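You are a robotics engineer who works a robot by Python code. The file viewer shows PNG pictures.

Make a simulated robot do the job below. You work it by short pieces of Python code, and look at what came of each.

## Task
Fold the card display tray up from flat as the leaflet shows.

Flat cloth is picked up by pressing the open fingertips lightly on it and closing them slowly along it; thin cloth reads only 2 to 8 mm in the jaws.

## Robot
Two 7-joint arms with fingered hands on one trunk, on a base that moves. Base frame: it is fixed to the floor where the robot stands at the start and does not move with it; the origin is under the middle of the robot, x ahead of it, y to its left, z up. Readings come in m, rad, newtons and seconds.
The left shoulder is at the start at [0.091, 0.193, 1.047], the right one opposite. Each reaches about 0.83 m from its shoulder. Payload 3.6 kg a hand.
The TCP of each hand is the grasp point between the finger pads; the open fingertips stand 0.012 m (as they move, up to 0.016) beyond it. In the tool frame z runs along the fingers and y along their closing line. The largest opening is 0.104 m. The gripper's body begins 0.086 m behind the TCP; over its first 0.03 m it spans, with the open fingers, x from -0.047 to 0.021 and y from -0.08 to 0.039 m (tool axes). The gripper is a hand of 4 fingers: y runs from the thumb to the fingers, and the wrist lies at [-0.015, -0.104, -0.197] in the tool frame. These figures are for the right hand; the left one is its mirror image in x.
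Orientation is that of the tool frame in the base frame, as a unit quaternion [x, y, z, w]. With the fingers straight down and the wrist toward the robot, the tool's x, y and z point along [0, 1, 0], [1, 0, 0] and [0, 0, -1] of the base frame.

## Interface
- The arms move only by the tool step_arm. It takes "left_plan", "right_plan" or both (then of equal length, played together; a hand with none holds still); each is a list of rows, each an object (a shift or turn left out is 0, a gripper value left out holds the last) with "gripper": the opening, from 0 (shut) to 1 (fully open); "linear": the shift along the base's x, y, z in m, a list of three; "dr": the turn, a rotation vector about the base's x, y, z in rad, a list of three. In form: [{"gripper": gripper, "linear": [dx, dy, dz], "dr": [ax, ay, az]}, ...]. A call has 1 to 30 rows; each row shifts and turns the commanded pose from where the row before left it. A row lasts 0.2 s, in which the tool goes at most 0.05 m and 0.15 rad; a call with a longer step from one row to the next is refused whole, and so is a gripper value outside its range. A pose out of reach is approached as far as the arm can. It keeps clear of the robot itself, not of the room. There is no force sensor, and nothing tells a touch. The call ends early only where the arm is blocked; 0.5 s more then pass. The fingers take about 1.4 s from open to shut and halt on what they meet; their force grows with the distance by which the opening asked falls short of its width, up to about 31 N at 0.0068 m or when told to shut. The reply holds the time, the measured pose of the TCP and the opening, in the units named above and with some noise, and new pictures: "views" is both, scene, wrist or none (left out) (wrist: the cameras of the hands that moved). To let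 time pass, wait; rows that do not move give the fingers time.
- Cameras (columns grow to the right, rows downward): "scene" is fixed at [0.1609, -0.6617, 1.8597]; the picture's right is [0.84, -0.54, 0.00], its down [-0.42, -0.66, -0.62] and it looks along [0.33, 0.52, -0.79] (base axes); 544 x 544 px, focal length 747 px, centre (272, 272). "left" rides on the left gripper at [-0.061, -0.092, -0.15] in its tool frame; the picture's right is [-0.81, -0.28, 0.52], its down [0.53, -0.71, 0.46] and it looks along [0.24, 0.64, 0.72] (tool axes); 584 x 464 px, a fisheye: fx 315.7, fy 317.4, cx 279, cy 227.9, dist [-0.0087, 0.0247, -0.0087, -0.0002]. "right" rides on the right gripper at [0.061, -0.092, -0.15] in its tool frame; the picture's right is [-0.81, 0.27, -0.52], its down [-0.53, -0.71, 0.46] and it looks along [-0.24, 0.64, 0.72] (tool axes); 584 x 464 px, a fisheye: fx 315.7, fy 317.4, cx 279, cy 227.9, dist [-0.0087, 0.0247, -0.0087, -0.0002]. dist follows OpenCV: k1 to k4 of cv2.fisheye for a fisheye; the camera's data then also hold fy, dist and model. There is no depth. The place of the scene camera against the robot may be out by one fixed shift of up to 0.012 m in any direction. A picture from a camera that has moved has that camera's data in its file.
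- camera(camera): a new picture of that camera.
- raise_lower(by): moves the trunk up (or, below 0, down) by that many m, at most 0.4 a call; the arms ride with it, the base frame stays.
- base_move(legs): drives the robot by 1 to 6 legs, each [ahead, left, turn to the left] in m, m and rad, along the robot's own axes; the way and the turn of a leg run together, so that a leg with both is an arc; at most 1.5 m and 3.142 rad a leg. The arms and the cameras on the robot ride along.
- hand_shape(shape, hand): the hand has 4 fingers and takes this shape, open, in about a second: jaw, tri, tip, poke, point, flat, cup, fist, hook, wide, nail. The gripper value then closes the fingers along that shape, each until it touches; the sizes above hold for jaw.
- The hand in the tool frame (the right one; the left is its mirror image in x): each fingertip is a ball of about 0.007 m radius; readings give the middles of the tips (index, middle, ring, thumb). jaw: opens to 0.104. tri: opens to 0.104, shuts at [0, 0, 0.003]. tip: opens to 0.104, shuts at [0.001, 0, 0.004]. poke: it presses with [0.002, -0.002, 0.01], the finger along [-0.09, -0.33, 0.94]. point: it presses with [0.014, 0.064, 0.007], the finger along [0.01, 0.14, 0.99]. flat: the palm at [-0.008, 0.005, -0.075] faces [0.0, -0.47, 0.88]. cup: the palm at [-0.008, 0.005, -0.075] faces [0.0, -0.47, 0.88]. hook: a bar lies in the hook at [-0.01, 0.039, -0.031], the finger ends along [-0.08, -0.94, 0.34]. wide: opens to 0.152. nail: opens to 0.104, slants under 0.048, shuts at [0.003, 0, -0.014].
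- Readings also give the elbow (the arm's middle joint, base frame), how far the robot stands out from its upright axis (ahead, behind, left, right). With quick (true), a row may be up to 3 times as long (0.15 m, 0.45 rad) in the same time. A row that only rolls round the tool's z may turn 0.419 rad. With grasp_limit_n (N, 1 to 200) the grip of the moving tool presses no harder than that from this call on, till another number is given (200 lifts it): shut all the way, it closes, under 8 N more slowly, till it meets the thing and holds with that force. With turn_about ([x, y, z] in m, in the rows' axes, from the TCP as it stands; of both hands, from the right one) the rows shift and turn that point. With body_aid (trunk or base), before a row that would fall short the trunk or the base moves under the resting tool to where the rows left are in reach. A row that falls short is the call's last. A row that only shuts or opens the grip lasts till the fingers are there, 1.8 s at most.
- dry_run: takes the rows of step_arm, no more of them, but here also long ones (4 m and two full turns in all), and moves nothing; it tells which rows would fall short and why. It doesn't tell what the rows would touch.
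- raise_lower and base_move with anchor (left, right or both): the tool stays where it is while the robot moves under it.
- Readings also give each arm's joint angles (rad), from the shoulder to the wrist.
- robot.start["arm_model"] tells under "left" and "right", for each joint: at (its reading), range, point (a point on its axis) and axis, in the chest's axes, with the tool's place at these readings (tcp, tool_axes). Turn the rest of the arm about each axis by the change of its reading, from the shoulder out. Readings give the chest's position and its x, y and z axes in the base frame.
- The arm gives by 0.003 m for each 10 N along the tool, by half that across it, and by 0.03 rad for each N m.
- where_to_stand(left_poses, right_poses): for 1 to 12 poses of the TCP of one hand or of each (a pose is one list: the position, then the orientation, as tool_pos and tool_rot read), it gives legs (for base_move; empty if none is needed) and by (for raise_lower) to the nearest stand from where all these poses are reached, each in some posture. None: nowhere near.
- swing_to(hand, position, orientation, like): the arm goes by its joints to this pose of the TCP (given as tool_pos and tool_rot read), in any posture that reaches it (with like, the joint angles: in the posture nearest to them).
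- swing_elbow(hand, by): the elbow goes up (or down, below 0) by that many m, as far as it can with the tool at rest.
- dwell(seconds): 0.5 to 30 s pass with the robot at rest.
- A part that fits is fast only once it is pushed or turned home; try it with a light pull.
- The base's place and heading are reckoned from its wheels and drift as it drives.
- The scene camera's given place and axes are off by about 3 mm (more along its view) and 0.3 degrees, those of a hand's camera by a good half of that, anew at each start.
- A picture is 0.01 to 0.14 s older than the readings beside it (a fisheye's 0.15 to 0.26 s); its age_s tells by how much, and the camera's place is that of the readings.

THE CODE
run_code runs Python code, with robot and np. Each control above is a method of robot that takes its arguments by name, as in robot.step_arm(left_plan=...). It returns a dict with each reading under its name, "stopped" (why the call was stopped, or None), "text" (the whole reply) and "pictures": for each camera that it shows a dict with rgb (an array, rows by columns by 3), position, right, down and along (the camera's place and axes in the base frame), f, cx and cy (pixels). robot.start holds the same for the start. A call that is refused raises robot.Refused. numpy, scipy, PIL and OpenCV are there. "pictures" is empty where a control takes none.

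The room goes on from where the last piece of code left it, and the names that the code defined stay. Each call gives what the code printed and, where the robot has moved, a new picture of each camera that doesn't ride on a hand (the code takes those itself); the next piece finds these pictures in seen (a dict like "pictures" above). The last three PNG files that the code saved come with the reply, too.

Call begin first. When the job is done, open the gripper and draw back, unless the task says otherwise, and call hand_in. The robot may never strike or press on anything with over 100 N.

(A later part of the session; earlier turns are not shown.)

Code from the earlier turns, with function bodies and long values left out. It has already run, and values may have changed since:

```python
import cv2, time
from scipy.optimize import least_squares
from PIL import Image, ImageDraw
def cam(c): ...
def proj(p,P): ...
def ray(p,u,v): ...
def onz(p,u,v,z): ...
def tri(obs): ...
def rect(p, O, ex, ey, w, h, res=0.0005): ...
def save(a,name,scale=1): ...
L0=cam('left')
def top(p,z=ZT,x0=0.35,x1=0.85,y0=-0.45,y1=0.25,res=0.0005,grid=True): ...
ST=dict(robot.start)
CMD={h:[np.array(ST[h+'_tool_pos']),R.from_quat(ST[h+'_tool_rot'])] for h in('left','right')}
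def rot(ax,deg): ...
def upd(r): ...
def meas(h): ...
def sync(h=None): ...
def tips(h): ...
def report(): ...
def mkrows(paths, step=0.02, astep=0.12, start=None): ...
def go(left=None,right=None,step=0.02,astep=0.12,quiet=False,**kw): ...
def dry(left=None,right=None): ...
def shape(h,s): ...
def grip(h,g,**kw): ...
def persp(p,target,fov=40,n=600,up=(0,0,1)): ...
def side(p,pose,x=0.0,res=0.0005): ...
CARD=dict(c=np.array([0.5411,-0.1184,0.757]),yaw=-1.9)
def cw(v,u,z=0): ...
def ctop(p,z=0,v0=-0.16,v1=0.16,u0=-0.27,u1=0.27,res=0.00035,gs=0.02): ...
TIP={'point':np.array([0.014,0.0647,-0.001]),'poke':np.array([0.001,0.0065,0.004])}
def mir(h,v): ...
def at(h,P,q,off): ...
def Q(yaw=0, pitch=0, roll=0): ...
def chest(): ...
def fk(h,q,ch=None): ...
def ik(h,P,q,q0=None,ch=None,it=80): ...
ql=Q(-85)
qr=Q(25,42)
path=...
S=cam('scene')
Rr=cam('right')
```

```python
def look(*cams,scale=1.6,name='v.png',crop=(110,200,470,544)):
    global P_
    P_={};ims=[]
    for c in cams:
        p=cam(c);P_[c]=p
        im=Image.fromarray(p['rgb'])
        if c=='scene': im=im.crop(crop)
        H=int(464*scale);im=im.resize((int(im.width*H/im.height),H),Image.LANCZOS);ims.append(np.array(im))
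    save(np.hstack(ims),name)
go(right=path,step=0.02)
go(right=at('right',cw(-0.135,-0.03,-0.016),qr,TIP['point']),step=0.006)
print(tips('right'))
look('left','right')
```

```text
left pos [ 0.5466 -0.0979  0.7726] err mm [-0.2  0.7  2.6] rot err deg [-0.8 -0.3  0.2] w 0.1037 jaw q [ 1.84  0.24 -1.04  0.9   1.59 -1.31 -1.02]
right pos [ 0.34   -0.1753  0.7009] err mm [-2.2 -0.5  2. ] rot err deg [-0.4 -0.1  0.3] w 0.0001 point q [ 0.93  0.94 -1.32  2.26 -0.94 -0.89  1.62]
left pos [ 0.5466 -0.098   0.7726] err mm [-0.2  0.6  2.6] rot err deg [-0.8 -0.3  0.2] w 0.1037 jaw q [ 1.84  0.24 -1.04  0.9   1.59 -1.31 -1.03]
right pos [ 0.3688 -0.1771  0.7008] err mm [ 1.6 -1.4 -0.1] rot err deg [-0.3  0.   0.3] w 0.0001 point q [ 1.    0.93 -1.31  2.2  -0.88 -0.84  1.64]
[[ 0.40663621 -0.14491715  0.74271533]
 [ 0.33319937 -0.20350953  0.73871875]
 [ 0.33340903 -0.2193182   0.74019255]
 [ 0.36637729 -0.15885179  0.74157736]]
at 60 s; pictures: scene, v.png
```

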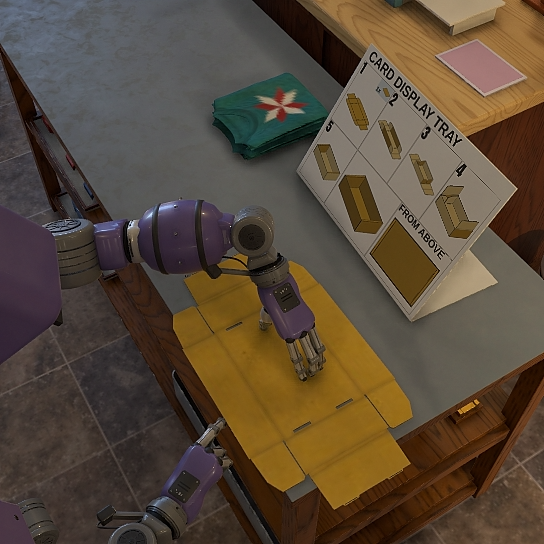

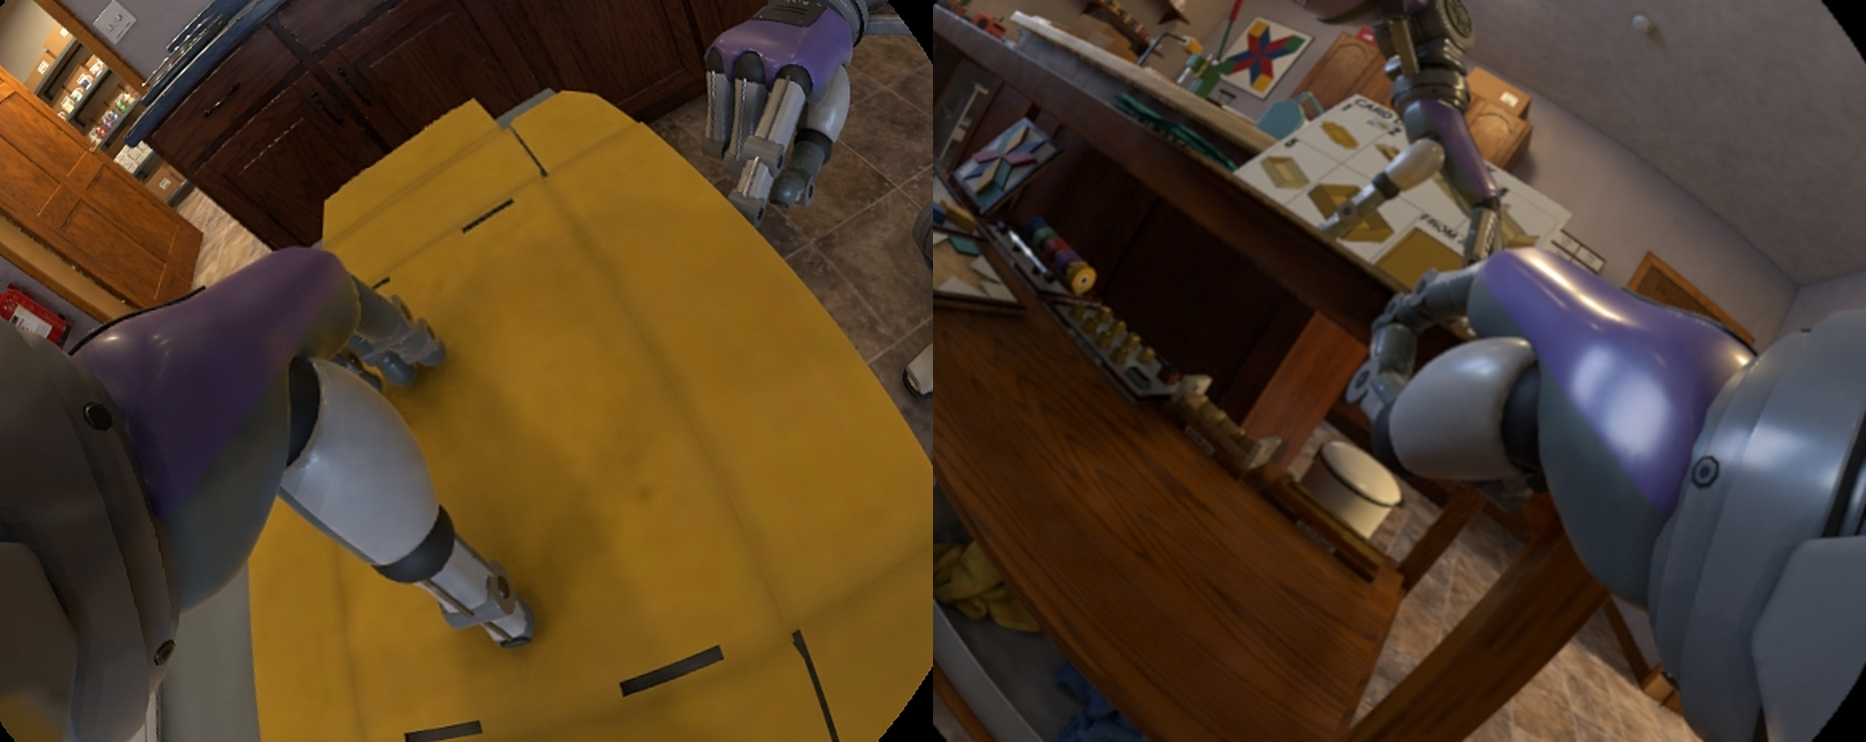

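```python
B=0.0775
def arc(th,r,d=0.010):
    t=np.radians(th);return r*np.cos(t)+d*np.sin(t), r*np.sin(t)-d*np.cos(t)   # outward, up
def nearpt(th,r,u=-0.03,d=0.010):
    o,z=arc(th,r,d);return cw(-B-o,u,z)
go(right=[at('right',nearpt(th,r),qr,TIP['point']) for th,r in((5,0.057),(12,0.057),(20,0.057),(30,0.055),(40,0.052),(50,0.05))],step=0.006)
print(tips('right'),ST['right_fingertips'])
look('left','right')
```

```text
left pos [ 0.549  -0.0996  0.7759] err mm [ 2.2 -1.   5.9] rot err deg [-1.1 -0.7  0.7] w 0.0977 jaw q [ 1.84  0.25 -1.04  0.9   1.59 -1.3  -1.02]
right pos [ 0.3813 -0.1767  0.7488] err mm [-3.6 -0.5  0.1] rot err deg [-0.2 -0.3  0.7] w 0.0001 point q [ 1.1   0.97 -1.29  2.31 -0.69 -0.87  1.52]
[[ 0.41787442 -0.14394938  0.79088478]
 [ 0.3456393  -0.20340523  0.78645429]
 [ 0.34593986 -0.21921503  0.7878999 ]
 [ 0.37851696 -0.15854489  0.78959592]] [[0.015, 0.0629, 0.0001], [-0.0103, -0.0069, -0.057], [-0.0249, -0.0105, -0.0621], [0.0175, 0.031, -0.0271]]
at 64 s; pictures: scene, v.png
```

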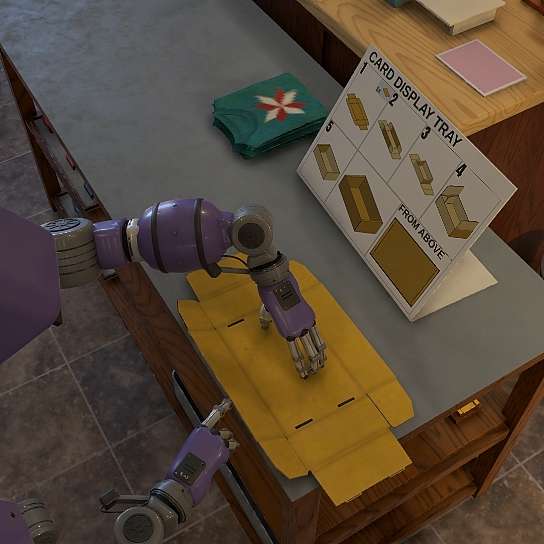

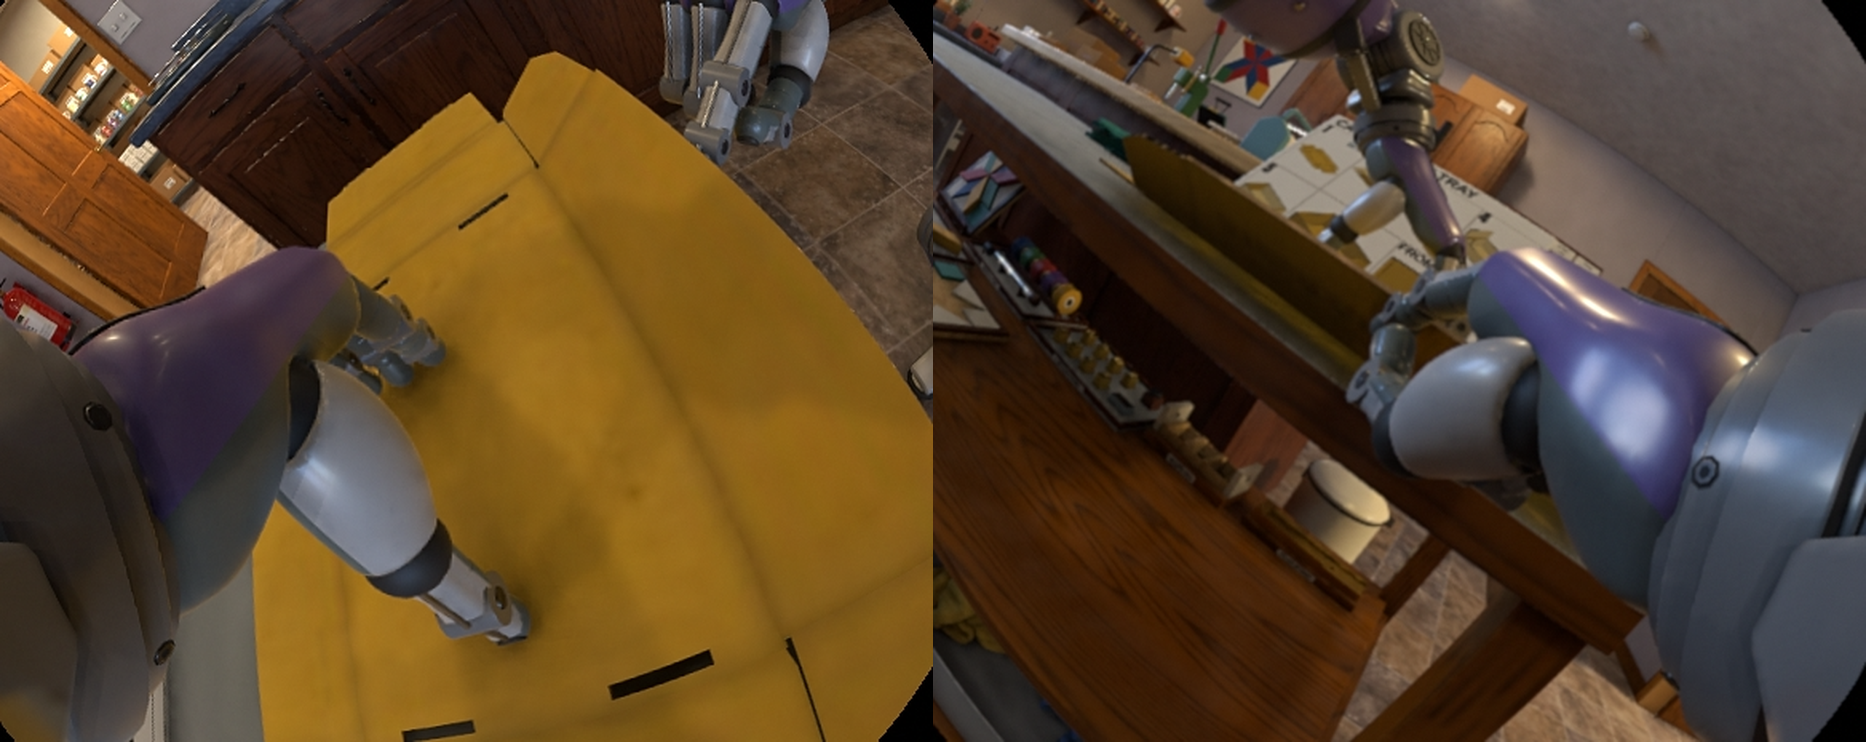

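```python
A_E=0.1145;A_W=0.1175;HW=0.0635;HE=0.0645;SP=0.0068;HI=0.0615
M0=dict(x=0.5405,y=-0.1186,z=0.759,yaw=-1.9,rx=0,ry=0,N=0,F=0,NL=0,NR=0,FL=0,FR=0,L=0,R=0,Ls=0,Rs=0,Li=0,Ri=0)
def hinge(P,o,ax,deg):
    P=np.array(P,float);return (P-o)@cv2.Rodrigues(np.array(ax,float)*np.radians(deg))[0].T+o
def model(m):
    out={}
    out['base']=np.array([[B,A_W,0],[B,-A_W,0],[-B,-A_W,0],[-B,A_W,0]])
    for sv,w in((-1,'N'),(1,'F')):
        o=np.array([sv*B,0,0]);ax=[0,-sv,0]
        out[w]=hinge([[sv*B,A_E,0],[sv*(B+HW),A_E,0],[sv*(B+HW),-A_E,0],[sv*B,-A_E,0]],o,ax,m[w])
        for su,e in((1,'L'),(-1,'R')):
            P=np.array([[0.0805,A_E,0],[0.139,A_E,0],[0.1355,0.1625,0],[0.123,0.188,0],[0.084,0.188,0],[0.0805,0.184,0]])*[sv,su,1]
            out[w+e]=hinge(hinge(P,np.array([0,su*A_E,0]),[su,0,0],m[w+e]),o,ax,m[w])
            out['slot'+w+e]=np.array([[0.025,0.1095,0],[0.0565,0.1095,0],[0.0565,0.114,0],[0.025,0.114,0]])*[sv,su,1]
    for su,e in((1,'L'),(-1,'R')):
        ax=[su,0,0];u1=A_W+HE;u2=u1+SP;u3=u2+HI
        f0=lambda P:hinge(P,np.array([0,su*A_W,0]),ax,m[e])
        f1=lambda P:f0(hinge(P,np.array([0,su*u1,0]),ax,m[e+'s']))
        f2=lambda P:f1(hinge(P,np.array([0,su*u2,0]),ax,m[e+'i']))
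        q=lambda a,b,ua,ub:np.array([[a,ua,0],[b,ub,0],[-b,ub,0],[-a,ua,0]])*[1,su,1]
        out[e]=f0(q(0.0785,0.0785,A_W,u1));out[e+'s']=f1(q(0.075,0.075,u1,u2));out[e+'i']=f2(q(0.075,0.0715,u2,u3))
    Rm=(rot('z',m['yaw'])*rot('x',m['rx'])*rot('y',m['ry'])).as_matrix();c=np.array([m['x'],m['y'],m['z']])
    return {k:v@Rm.T+c for k,v in out.items()}
def overlay(p,m,scale=2,crop=None,gamma=0.8,only=None):
    a=np.clip((p['rgb']/255.)**gamma*255,0,255).astype(np.uint8)
    im=Image.fromarray(a);im=im.resize((int(im.width*scale),int(im.height*scale)),Image.LANCZOS);d=ImageDraw.Draw(im)
    for k,P in (model(m).items() if m else []):
        if only and k not in only: continue
        for i in range(len(P)):
            s=np.linspace(0,1,10)[:,None];X=P[i]*(1-s)+P[(i+1)%len(P)]*s
            if ((X-p['position'])@p['along']).min()<0.01: continue
            uv=(proj(p,X)+0.5)*scale
            d.line([tuple(x) for x in uv],fill=(0,255,255),width=1)
    if crop: im=im.crop([int(c*scale) for c in crop])
    return np.array(im)
def fit(m,keys,obs,prior=0.002,verbose=True):
    # obs: (pic,panel,index,u,v)
    def f(x):
        mm=dict(m);mm.update({k:(x[i]/1000 if k in'xyz' else x[i]) for i,k in enumerate(keys)});o=model(mm)
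        return np.r_[np.concatenate([proj(p,o[k][i])[0]-[u,v] for p,k,i,u,v in obs]),prior*(x-x0)]
    x0=np.array([m[k]*1000 if k in'xyz' else m[k] for k in keys],float)
    s=least_squares(f,x0);mm=dict(m);mm.update({k:round(float(s.x[i]/1000 if k in'xyz' else s.x[i]),4) for i,k in enumerate(keys)})
    if verbose: print({k:mm[k] for k in keys},np.round(s.fun[:2*len(obs)],1))
    return mm
Lp=P_['left'];k=1.6
M=fit(M0,['x','y','z','yaw','ry','N'],[(Lp,'slotNL',1,711/k,650/k),(Lp,'slotNL',3,611/k,699/k),(Lp,'NL',0,790/k,640/k),(Lp,'NR',0,538/k,166/k),(Lp,'N',2,598/k,70/k),(Lp,'NR',3,530/k,59/k),(Lp,'slotNR',0,460/k,229/k),(Lp,'Ri',1,329/k,203/k),(Lp,'Ri',2,470/k,94/k),(P_['right'],'NL',3,(1126-933)/k,138/k)])
save(np.hstack([overlay(Lp,M,1.6),overlay(P_['right'],M,1.6)]),'v.png');save(overlay(seen['scene'],M,3,(130,220,450,530)),'s.png')
```

```text
{'x': 0.5459, 'y': -0.1177, 'z': 0.7649, 'yaw': -1.7963, 'ry': 2.9502, 'N': 32.0124} [-2.6  1.3 -0.1  1.5 -0.1 -3.9  2.2  1.2 -0.5 -1.5  1.1 -1.1 -0.1  2.3
 -1.1  0.7  0.7 -0.6 -2.4 -2.1]
at 64 s; pictures: v.png, s.png
```

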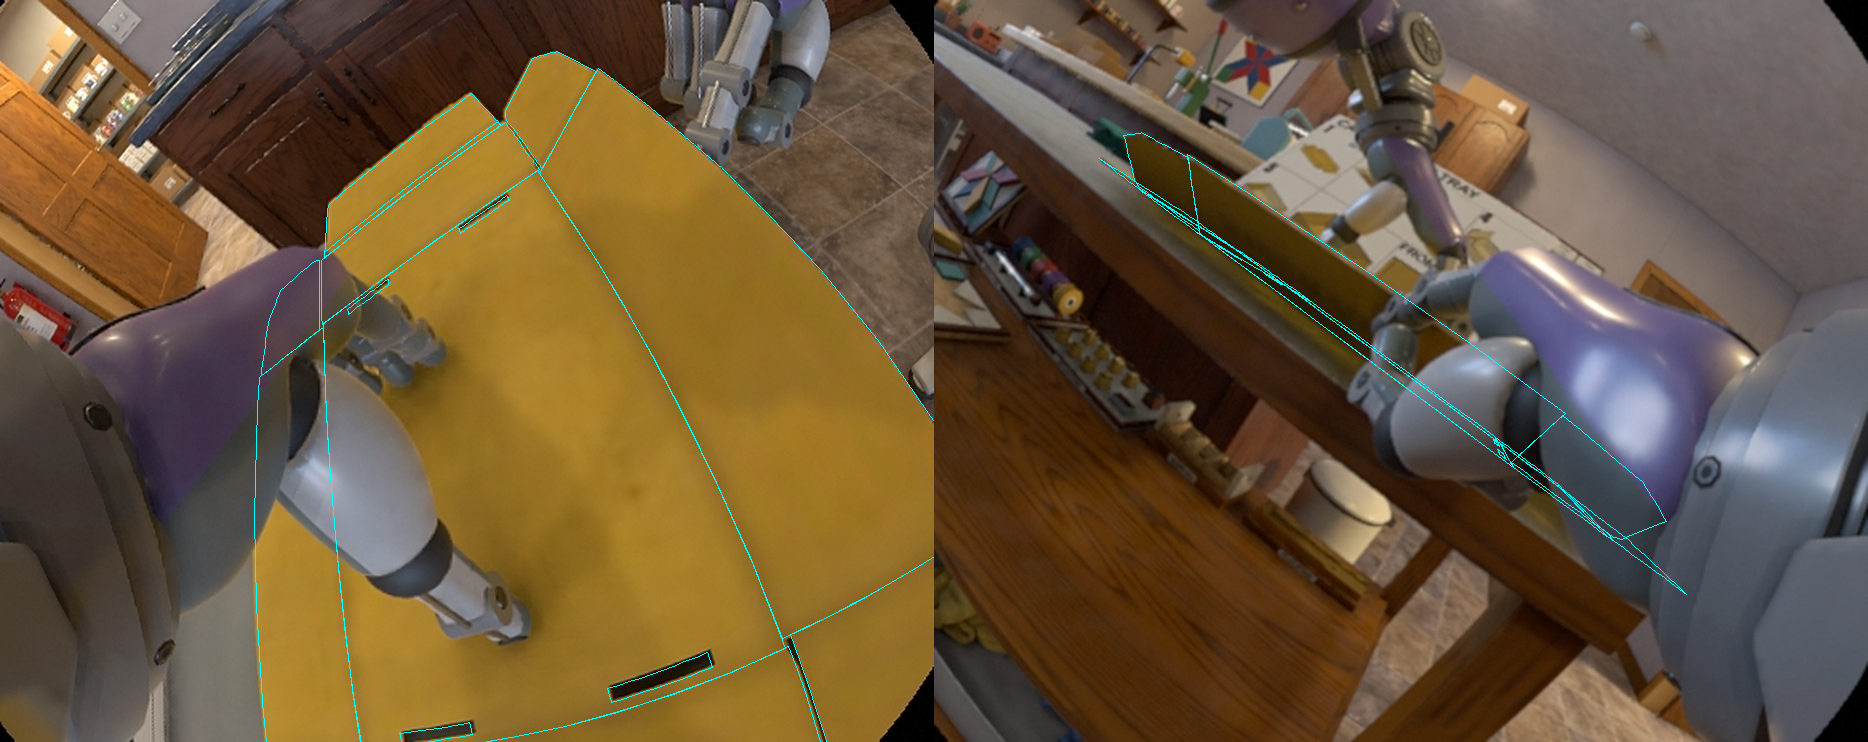

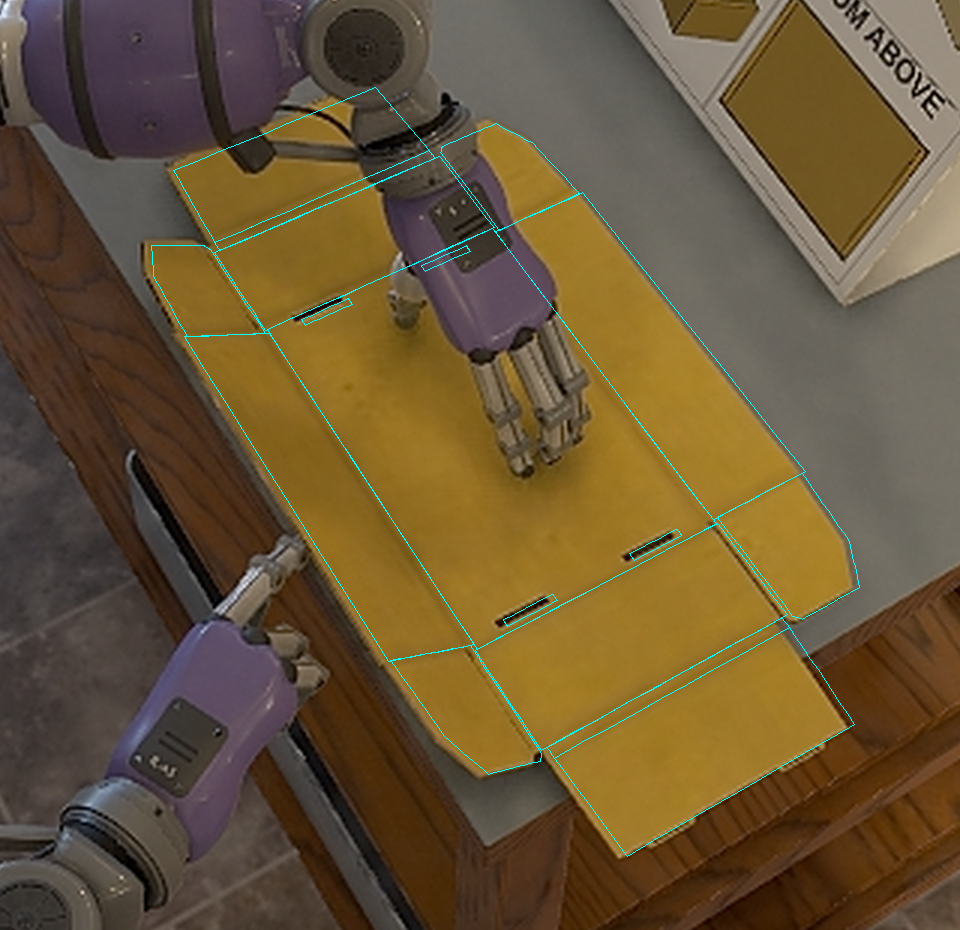

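```python
CARD['c'][:2]=[0.5459,-0.1177]
go(right=[at('right',nearpt(th,r),qr,TIP['point']) for th,r in((55,0.052),(65,0.051),(75,0.05),(85,0.05),(95,0.05))],step=0.005)
print(tips('right'),ST['right_fingertips'],ST['left_fingertips'])
look('left','right')
```

```text
left pos [ 0.5498 -0.0991  0.7759] err mm [ 3.  -0.5  5.9] rot err deg [-1.1 -0.6  0.7] w 0.0936 jaw q [ 1.84  0.25 -1.04  0.9   1.59 -1.3  -1.02]
right pos [ 0.4217 -0.1757  0.769 ] err mm [-2.2  1.   1.4] rot err deg [-0.1 -0.   0.5] w 0.0001 point q [ 1.21  0.94 -1.25  2.25 -0.51 -0.83  1.45]
[[ 0.45934372 -0.14478171  0.81301931]
 [ 0.38613673 -0.20235659  0.80678069]
 [ 0.38639148 -0.21816999  0.80819538]
 [ 0.4191796  -0.15761229  0.8098429 ]] [[0.0132, 0.0643, -0.0014], [-0.0103, -0.0069, -0.057], [-0.0249, -0.0105, -0.0621], [0.0175, 0.031, -0.0271]] [[-0.0061, 0.0573, 0.0034], [0.011, 0.0586, 0.0037], [0.0278, 0.0594, 0.0003], [-0.0022, -0.0556, 0.0008]]
at 68 s; pictures: scene, v.png
```

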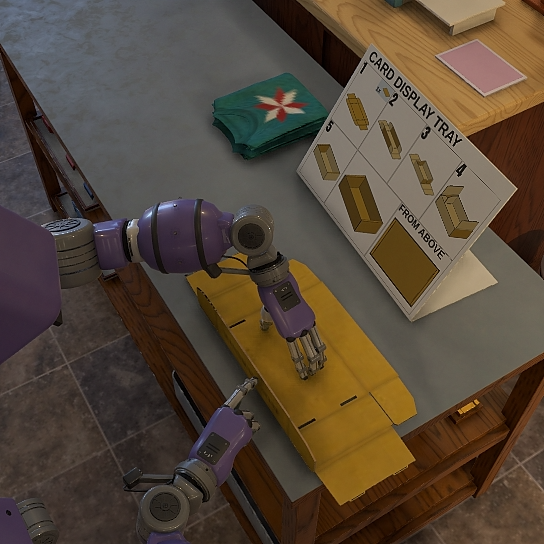

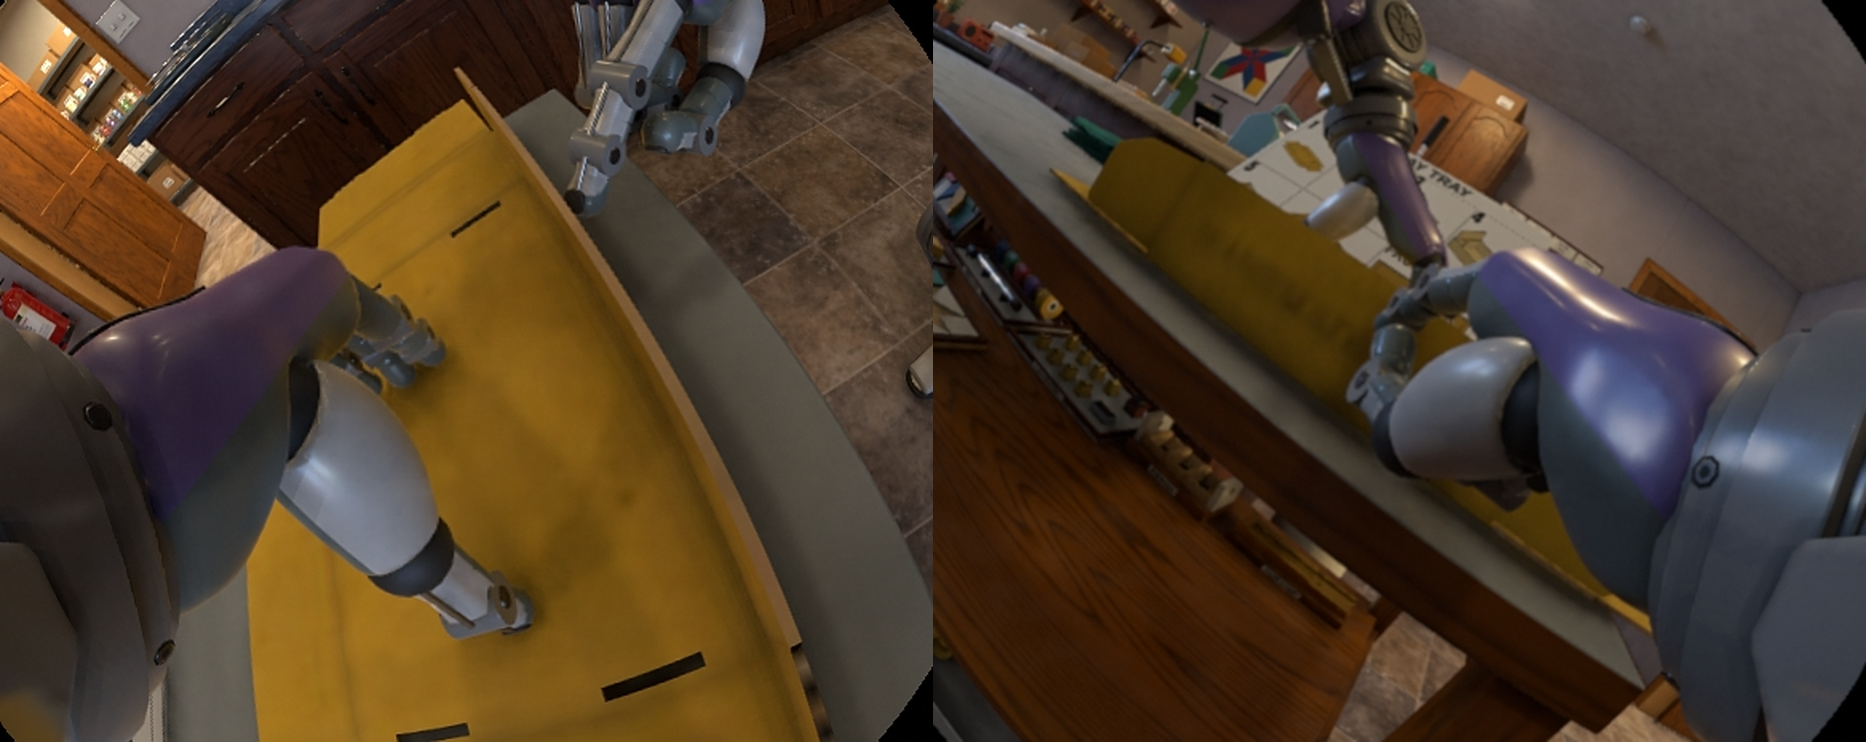

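```python
Lp=P_['left'];Rp=P_['right'];k=1.6
M=fit(M,['x','y','z','yaw','ry','N'],[(Lp,'slotNL',1,705/k,664/k),(Lp,'slotNL',3,606/k,701/k),(Lp,'N',1,792/k,646/k),(Lp,'NR',3,455/k,70/k),(Lp,'slotNR',0,451/k,235/k),(Lp,'slotNR',1,499/k,204/k),(Lp,'Ri',1,320/k,209/k),(Lp,'Ri',2,463/k,99/k),(Rp,'NL',3,(1119-933)/k,144/k),(Rp,'Li',2,(1050-933)/k,169/k)])
a1=overlay(Lp,M,1.6)
go(right=[at('right',nearpt(th,r),qr,TIP['point']) for th,r in((80,0.05),(65,0.05),(50,0.052),(35,0.055))],step=0.008)
upd(robot.dwell(seconds=1));print(ST['left_fingertips'])
look('left','right')
```

```text
{'x': 0.5485, 'y': -0.1163, 'z': 0.7655, 'yaw': -1.1039, 'ry': 1.0196, 'N': 89.2665} [-2.9 -6.3 -0.5  1.8  0.2  1.2  1.4  1.5  1.   2.3  1.8  1.5 -1.  -0.6
  1.1  0.7  0.3 -4.9 -1.1 -2.6]
left pos [ 0.5473 -0.0995  0.7744] err mm [ 0.5 -0.9  4.4] rot err deg [-1.  -0.3  0.3] w 0.0974 jaw q [ 1.84  0.24 -1.04  0.9   1.59 -1.31 -1.03]
right pos [ 0.377  -0.174   0.7411] err mm [-1.7  1.2  0.9] rot err deg [-0.2  0.2 -0. ] w 0.096 point q [ 1.07  0.95 -1.28  2.3  -0.71 -0.88  1.52]
[[-0.0061, 0.0573, 0.0034], [0.011, 0.0586, 0.0037], [0.0278, 0.0594, 0.0003], [0.0, -0.0594, 0.0009]]
at 72 s; pictures: scene, v.png
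```

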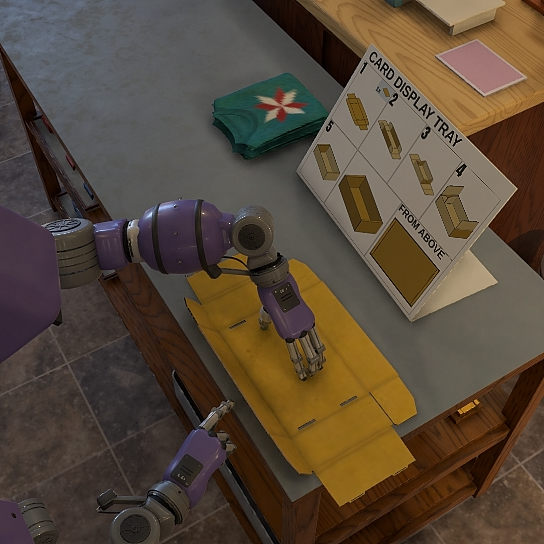

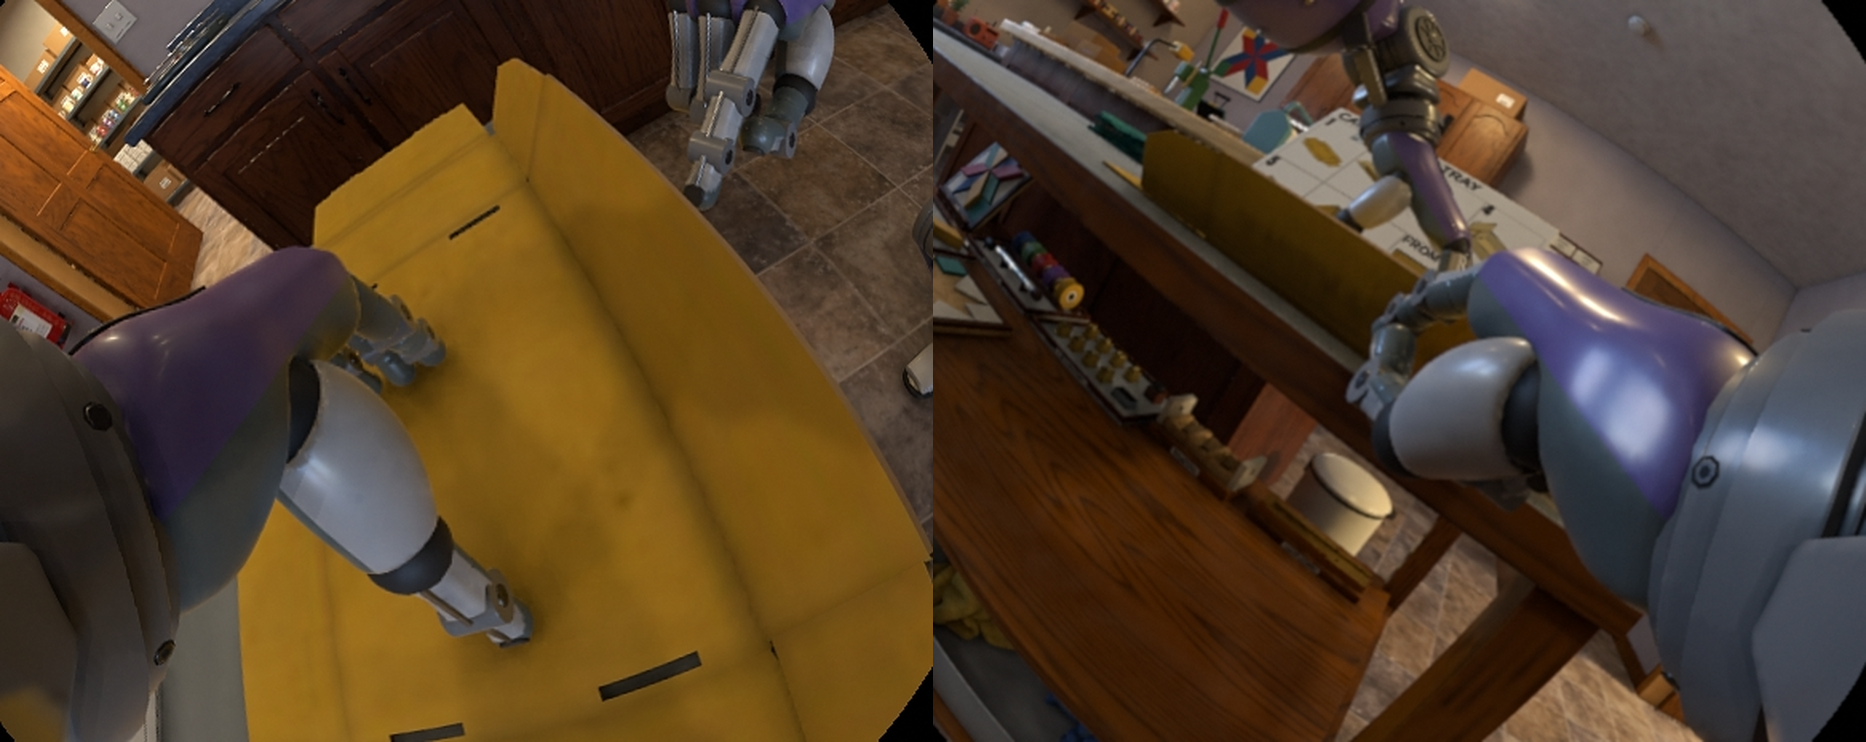

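```python
Lp=P_['left'];Rp=P_['right'];k=1.6
M['ry']=0
M=fit(M,['x','y','z','yaw','N'],[(Lp,'slotNL',1,701/k,664/k),(Lp,'slotNL',3,602/k,701/k),(Lp,'N',1,925/k,561/k),(Lp,'N',2,546/k,75/k),(Lp,'NR',3,500/k,66/k),(Lp,'slotNR',0,450/k,239/k),(Lp,'slotNR',1,498/k,208/k),(Lp,'Ri',1,316/k,208/k),(Lp,'Ri',2,462/k,103/k),(Rp,'NL',3,(1146-933)/k,135/k)])
save(np.hstack([overlay(Lp,M,1.6),overlay(P_['right'],M,1.6)]),'v.png')
```

```text
{'x': 0.5495, 'y': -0.1165, 'z': 0.7601, 'yaw': -1.3909, 'N': 57.1753} [-3.7 -5.2  0.   1.9  1.8  0.6 -0.4 -0.9 -0.9 -0.3  1.1  2.7  2.2  2.7
 -0.1  0.4  1.5  0.6  1.1 -3.3]
at 72 s; pictures: v.png
```

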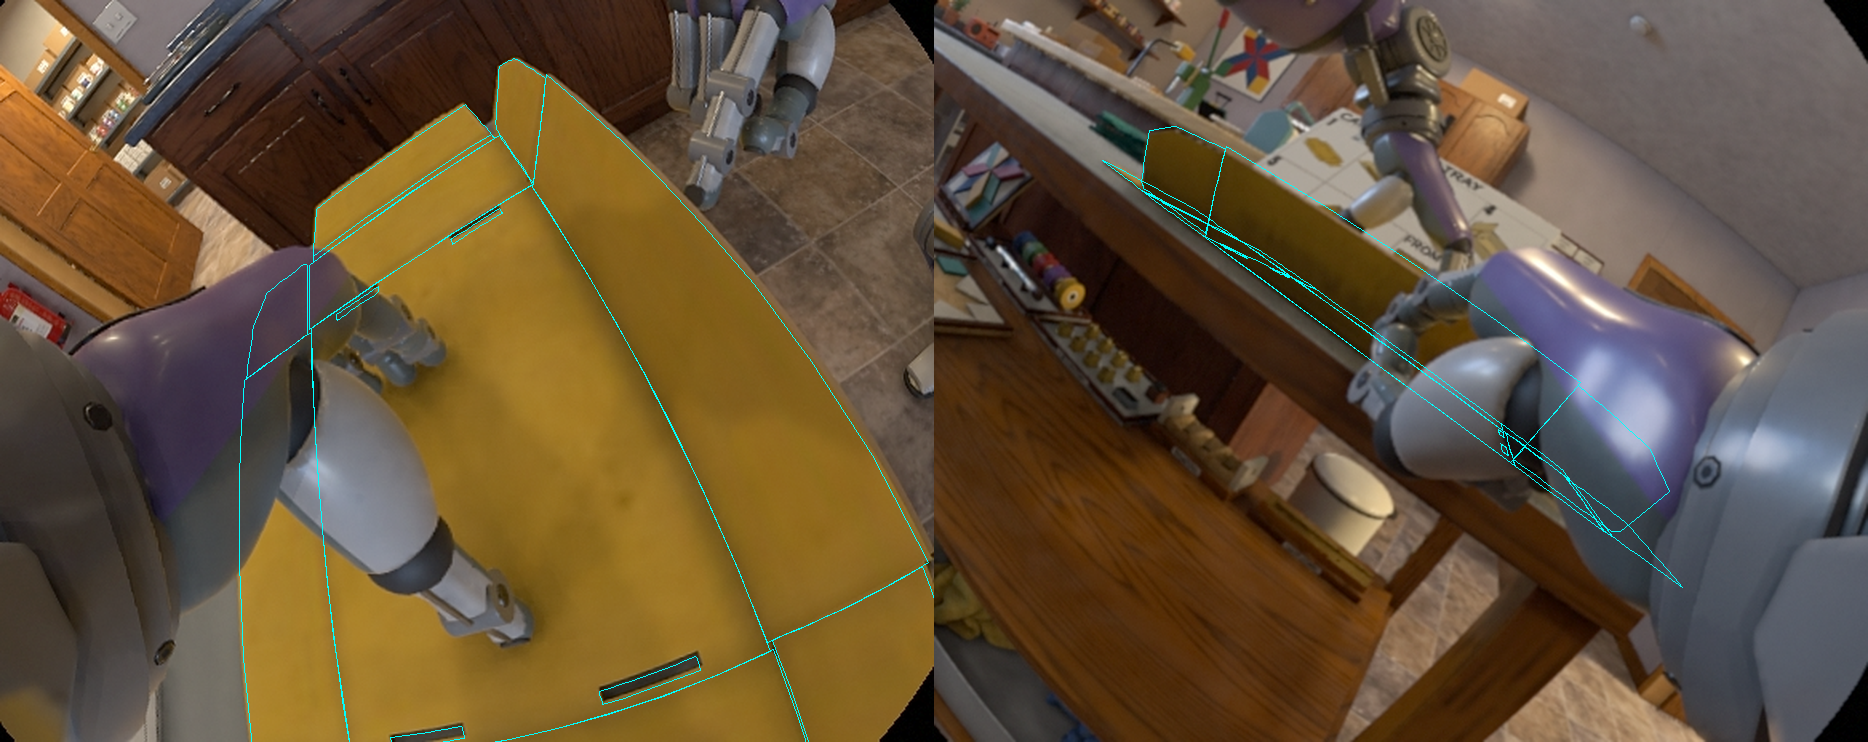

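```python
def setcard(m): CARD['c'][:2]=[m['x'],m['y']];CARD['yaw']=m['yaw']
setcard(M);CARD['c'][2]=0.760
go(right=[at('right',nearpt(th,r),qr,TIP['point']) for th,r in((50,0.05),(65,0.05),(80,0.05),(95,0.05),(105,0.05),(115,0.05),(123,0.05))],step=0.006)
upd(robot.dwell(seconds=1))
La=cam('left');Ra=cam('right');print(tips('right')[0])
go(right=[at('right',nearpt(th,r),qr,TIP['point']) for th,r in((110,0.05),(95,0.05),(80,0.05),(60,0.055))],step=0.008)
upd(robot.dwell(seconds=1))
Lp=cam('left');Rp=cam('right')
save(np.hstack([overlay(La,dict(M,N=120),1.6),overlay(Ra,dict(M,N=120),1.6)]),'a.png')
save(np.hstack([overlay(Lp,dict(M,N=88),1.6),overlay(Rp,dict(M,N=88),1.6)]),'v.png')
```

```text
left pos [ 0.5481 -0.0985  0.774 ] err mm [1.3 0.1 4. ] rot err deg [-0.9 -0.5  0.6] w 0.0974 jaw q [ 1.84  0.24 -1.04  0.9   1.58 -1.3  -1.03]
right pos [ 0.4506 -0.1761  0.7675] err mm [-1.6  0.7  2.2] rot err deg [-0.  -0.3  0.4] w 0.0004 point q [ 1.26  0.9  -1.25  2.15 -0.48 -0.77  1.46]
[ 0.48480059 -0.1470881   0.80485473]
left pos [ 0.5484 -0.0985  0.774 ] err mm [1.6 0.1 4. ] rot err deg [-0.9 -0.4  0.3] w 0.0974 jaw q [ 1.84  0.24 -1.04  0.9   1.59 -1.3  -1.03]
right pos [ 0.3972 -0.1763  0.7628] err mm [ 0.  -0.8  2.3] rot err deg [-0.1  0.1  0.1] w 0.096 point q [ 1.16  0.96 -1.27  2.31 -0.59 -0.88  1.48]
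at 83 s; pictures: scene, a.png, v.png
```

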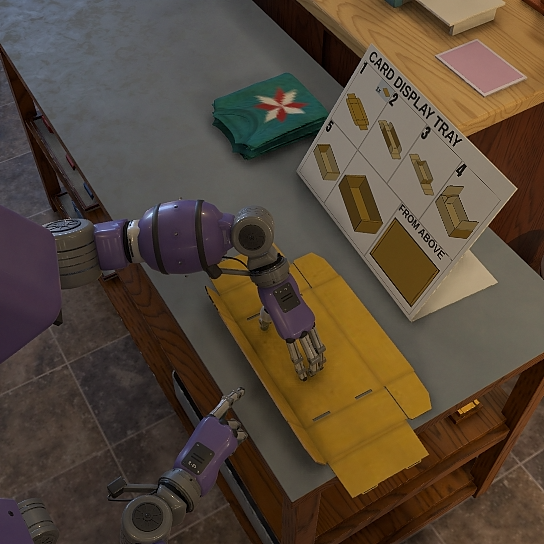

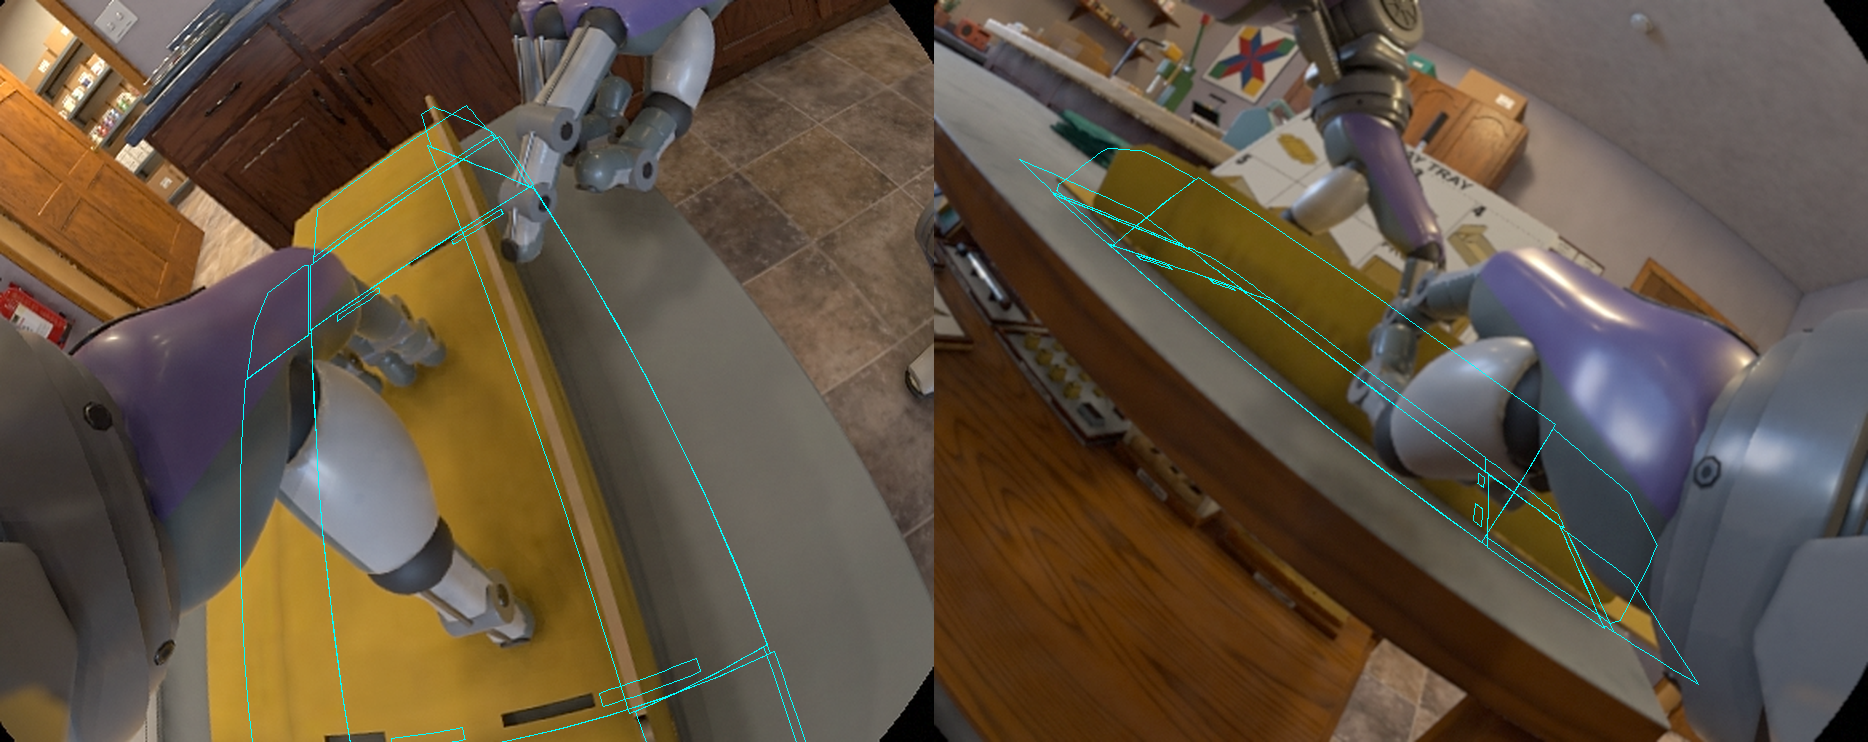

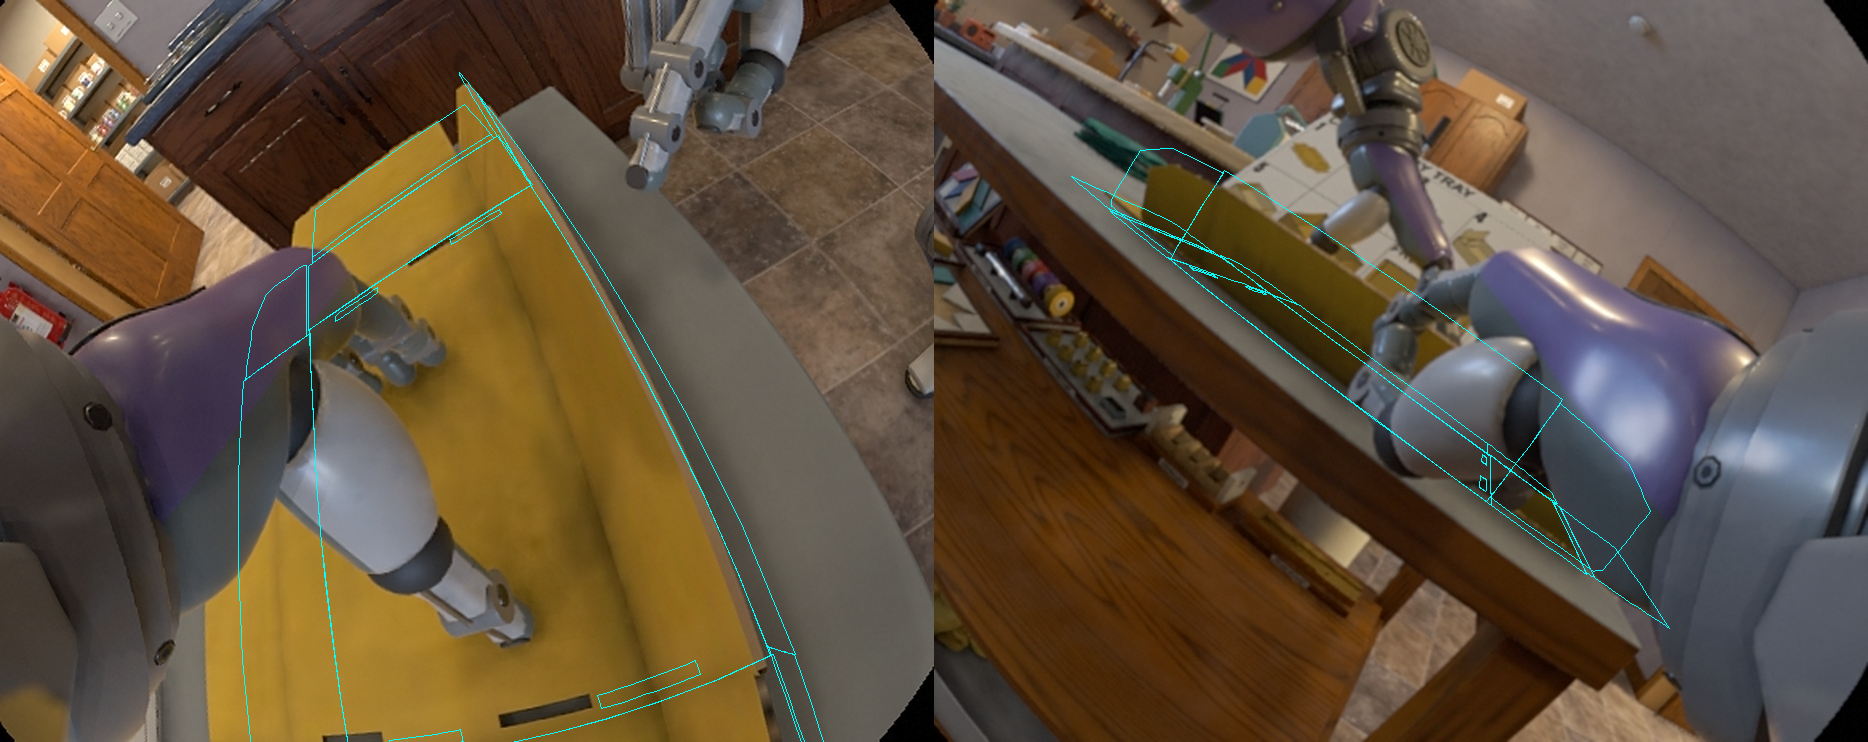

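```python
k=1.6
M=fit(M,['x','y','yaw','N'],[(Lp,'slotNL',1,590/k,695/k),(Lp,'slotNL',3,501/k,727/k),(Lp,'N',1,756/k,663/k),(Lp,'NR',3,456/k,90/k),(Lp,'slotNR',0,409/k,266/k),(Lp,'Ri',1,295/k,220/k),(Lp,'Ri',2,438/k,124/k),(Rp,'NL',3,(1150-934)/k,167/k)])
S=cam('scene')
save(np.hstack([overlay(Lp,M,1.6),overlay(Rp,M,1.6)]),'v.png');save(overlay(S,M,3,(150,220,470,530)),'s.png')
```

```text
{'x': 0.5802, 'y': -0.1207, 'yaw': -3.0346, 'N': 62.241} [-1.1 -2.1  0.4 -1.   0.8  1.6 -0.3 -1.6 -0.4  1.2 -0.6  1.4 -0.5 -2.3
  0.2 -1.5]
at 85 s; pictures: v.png, s.png
```

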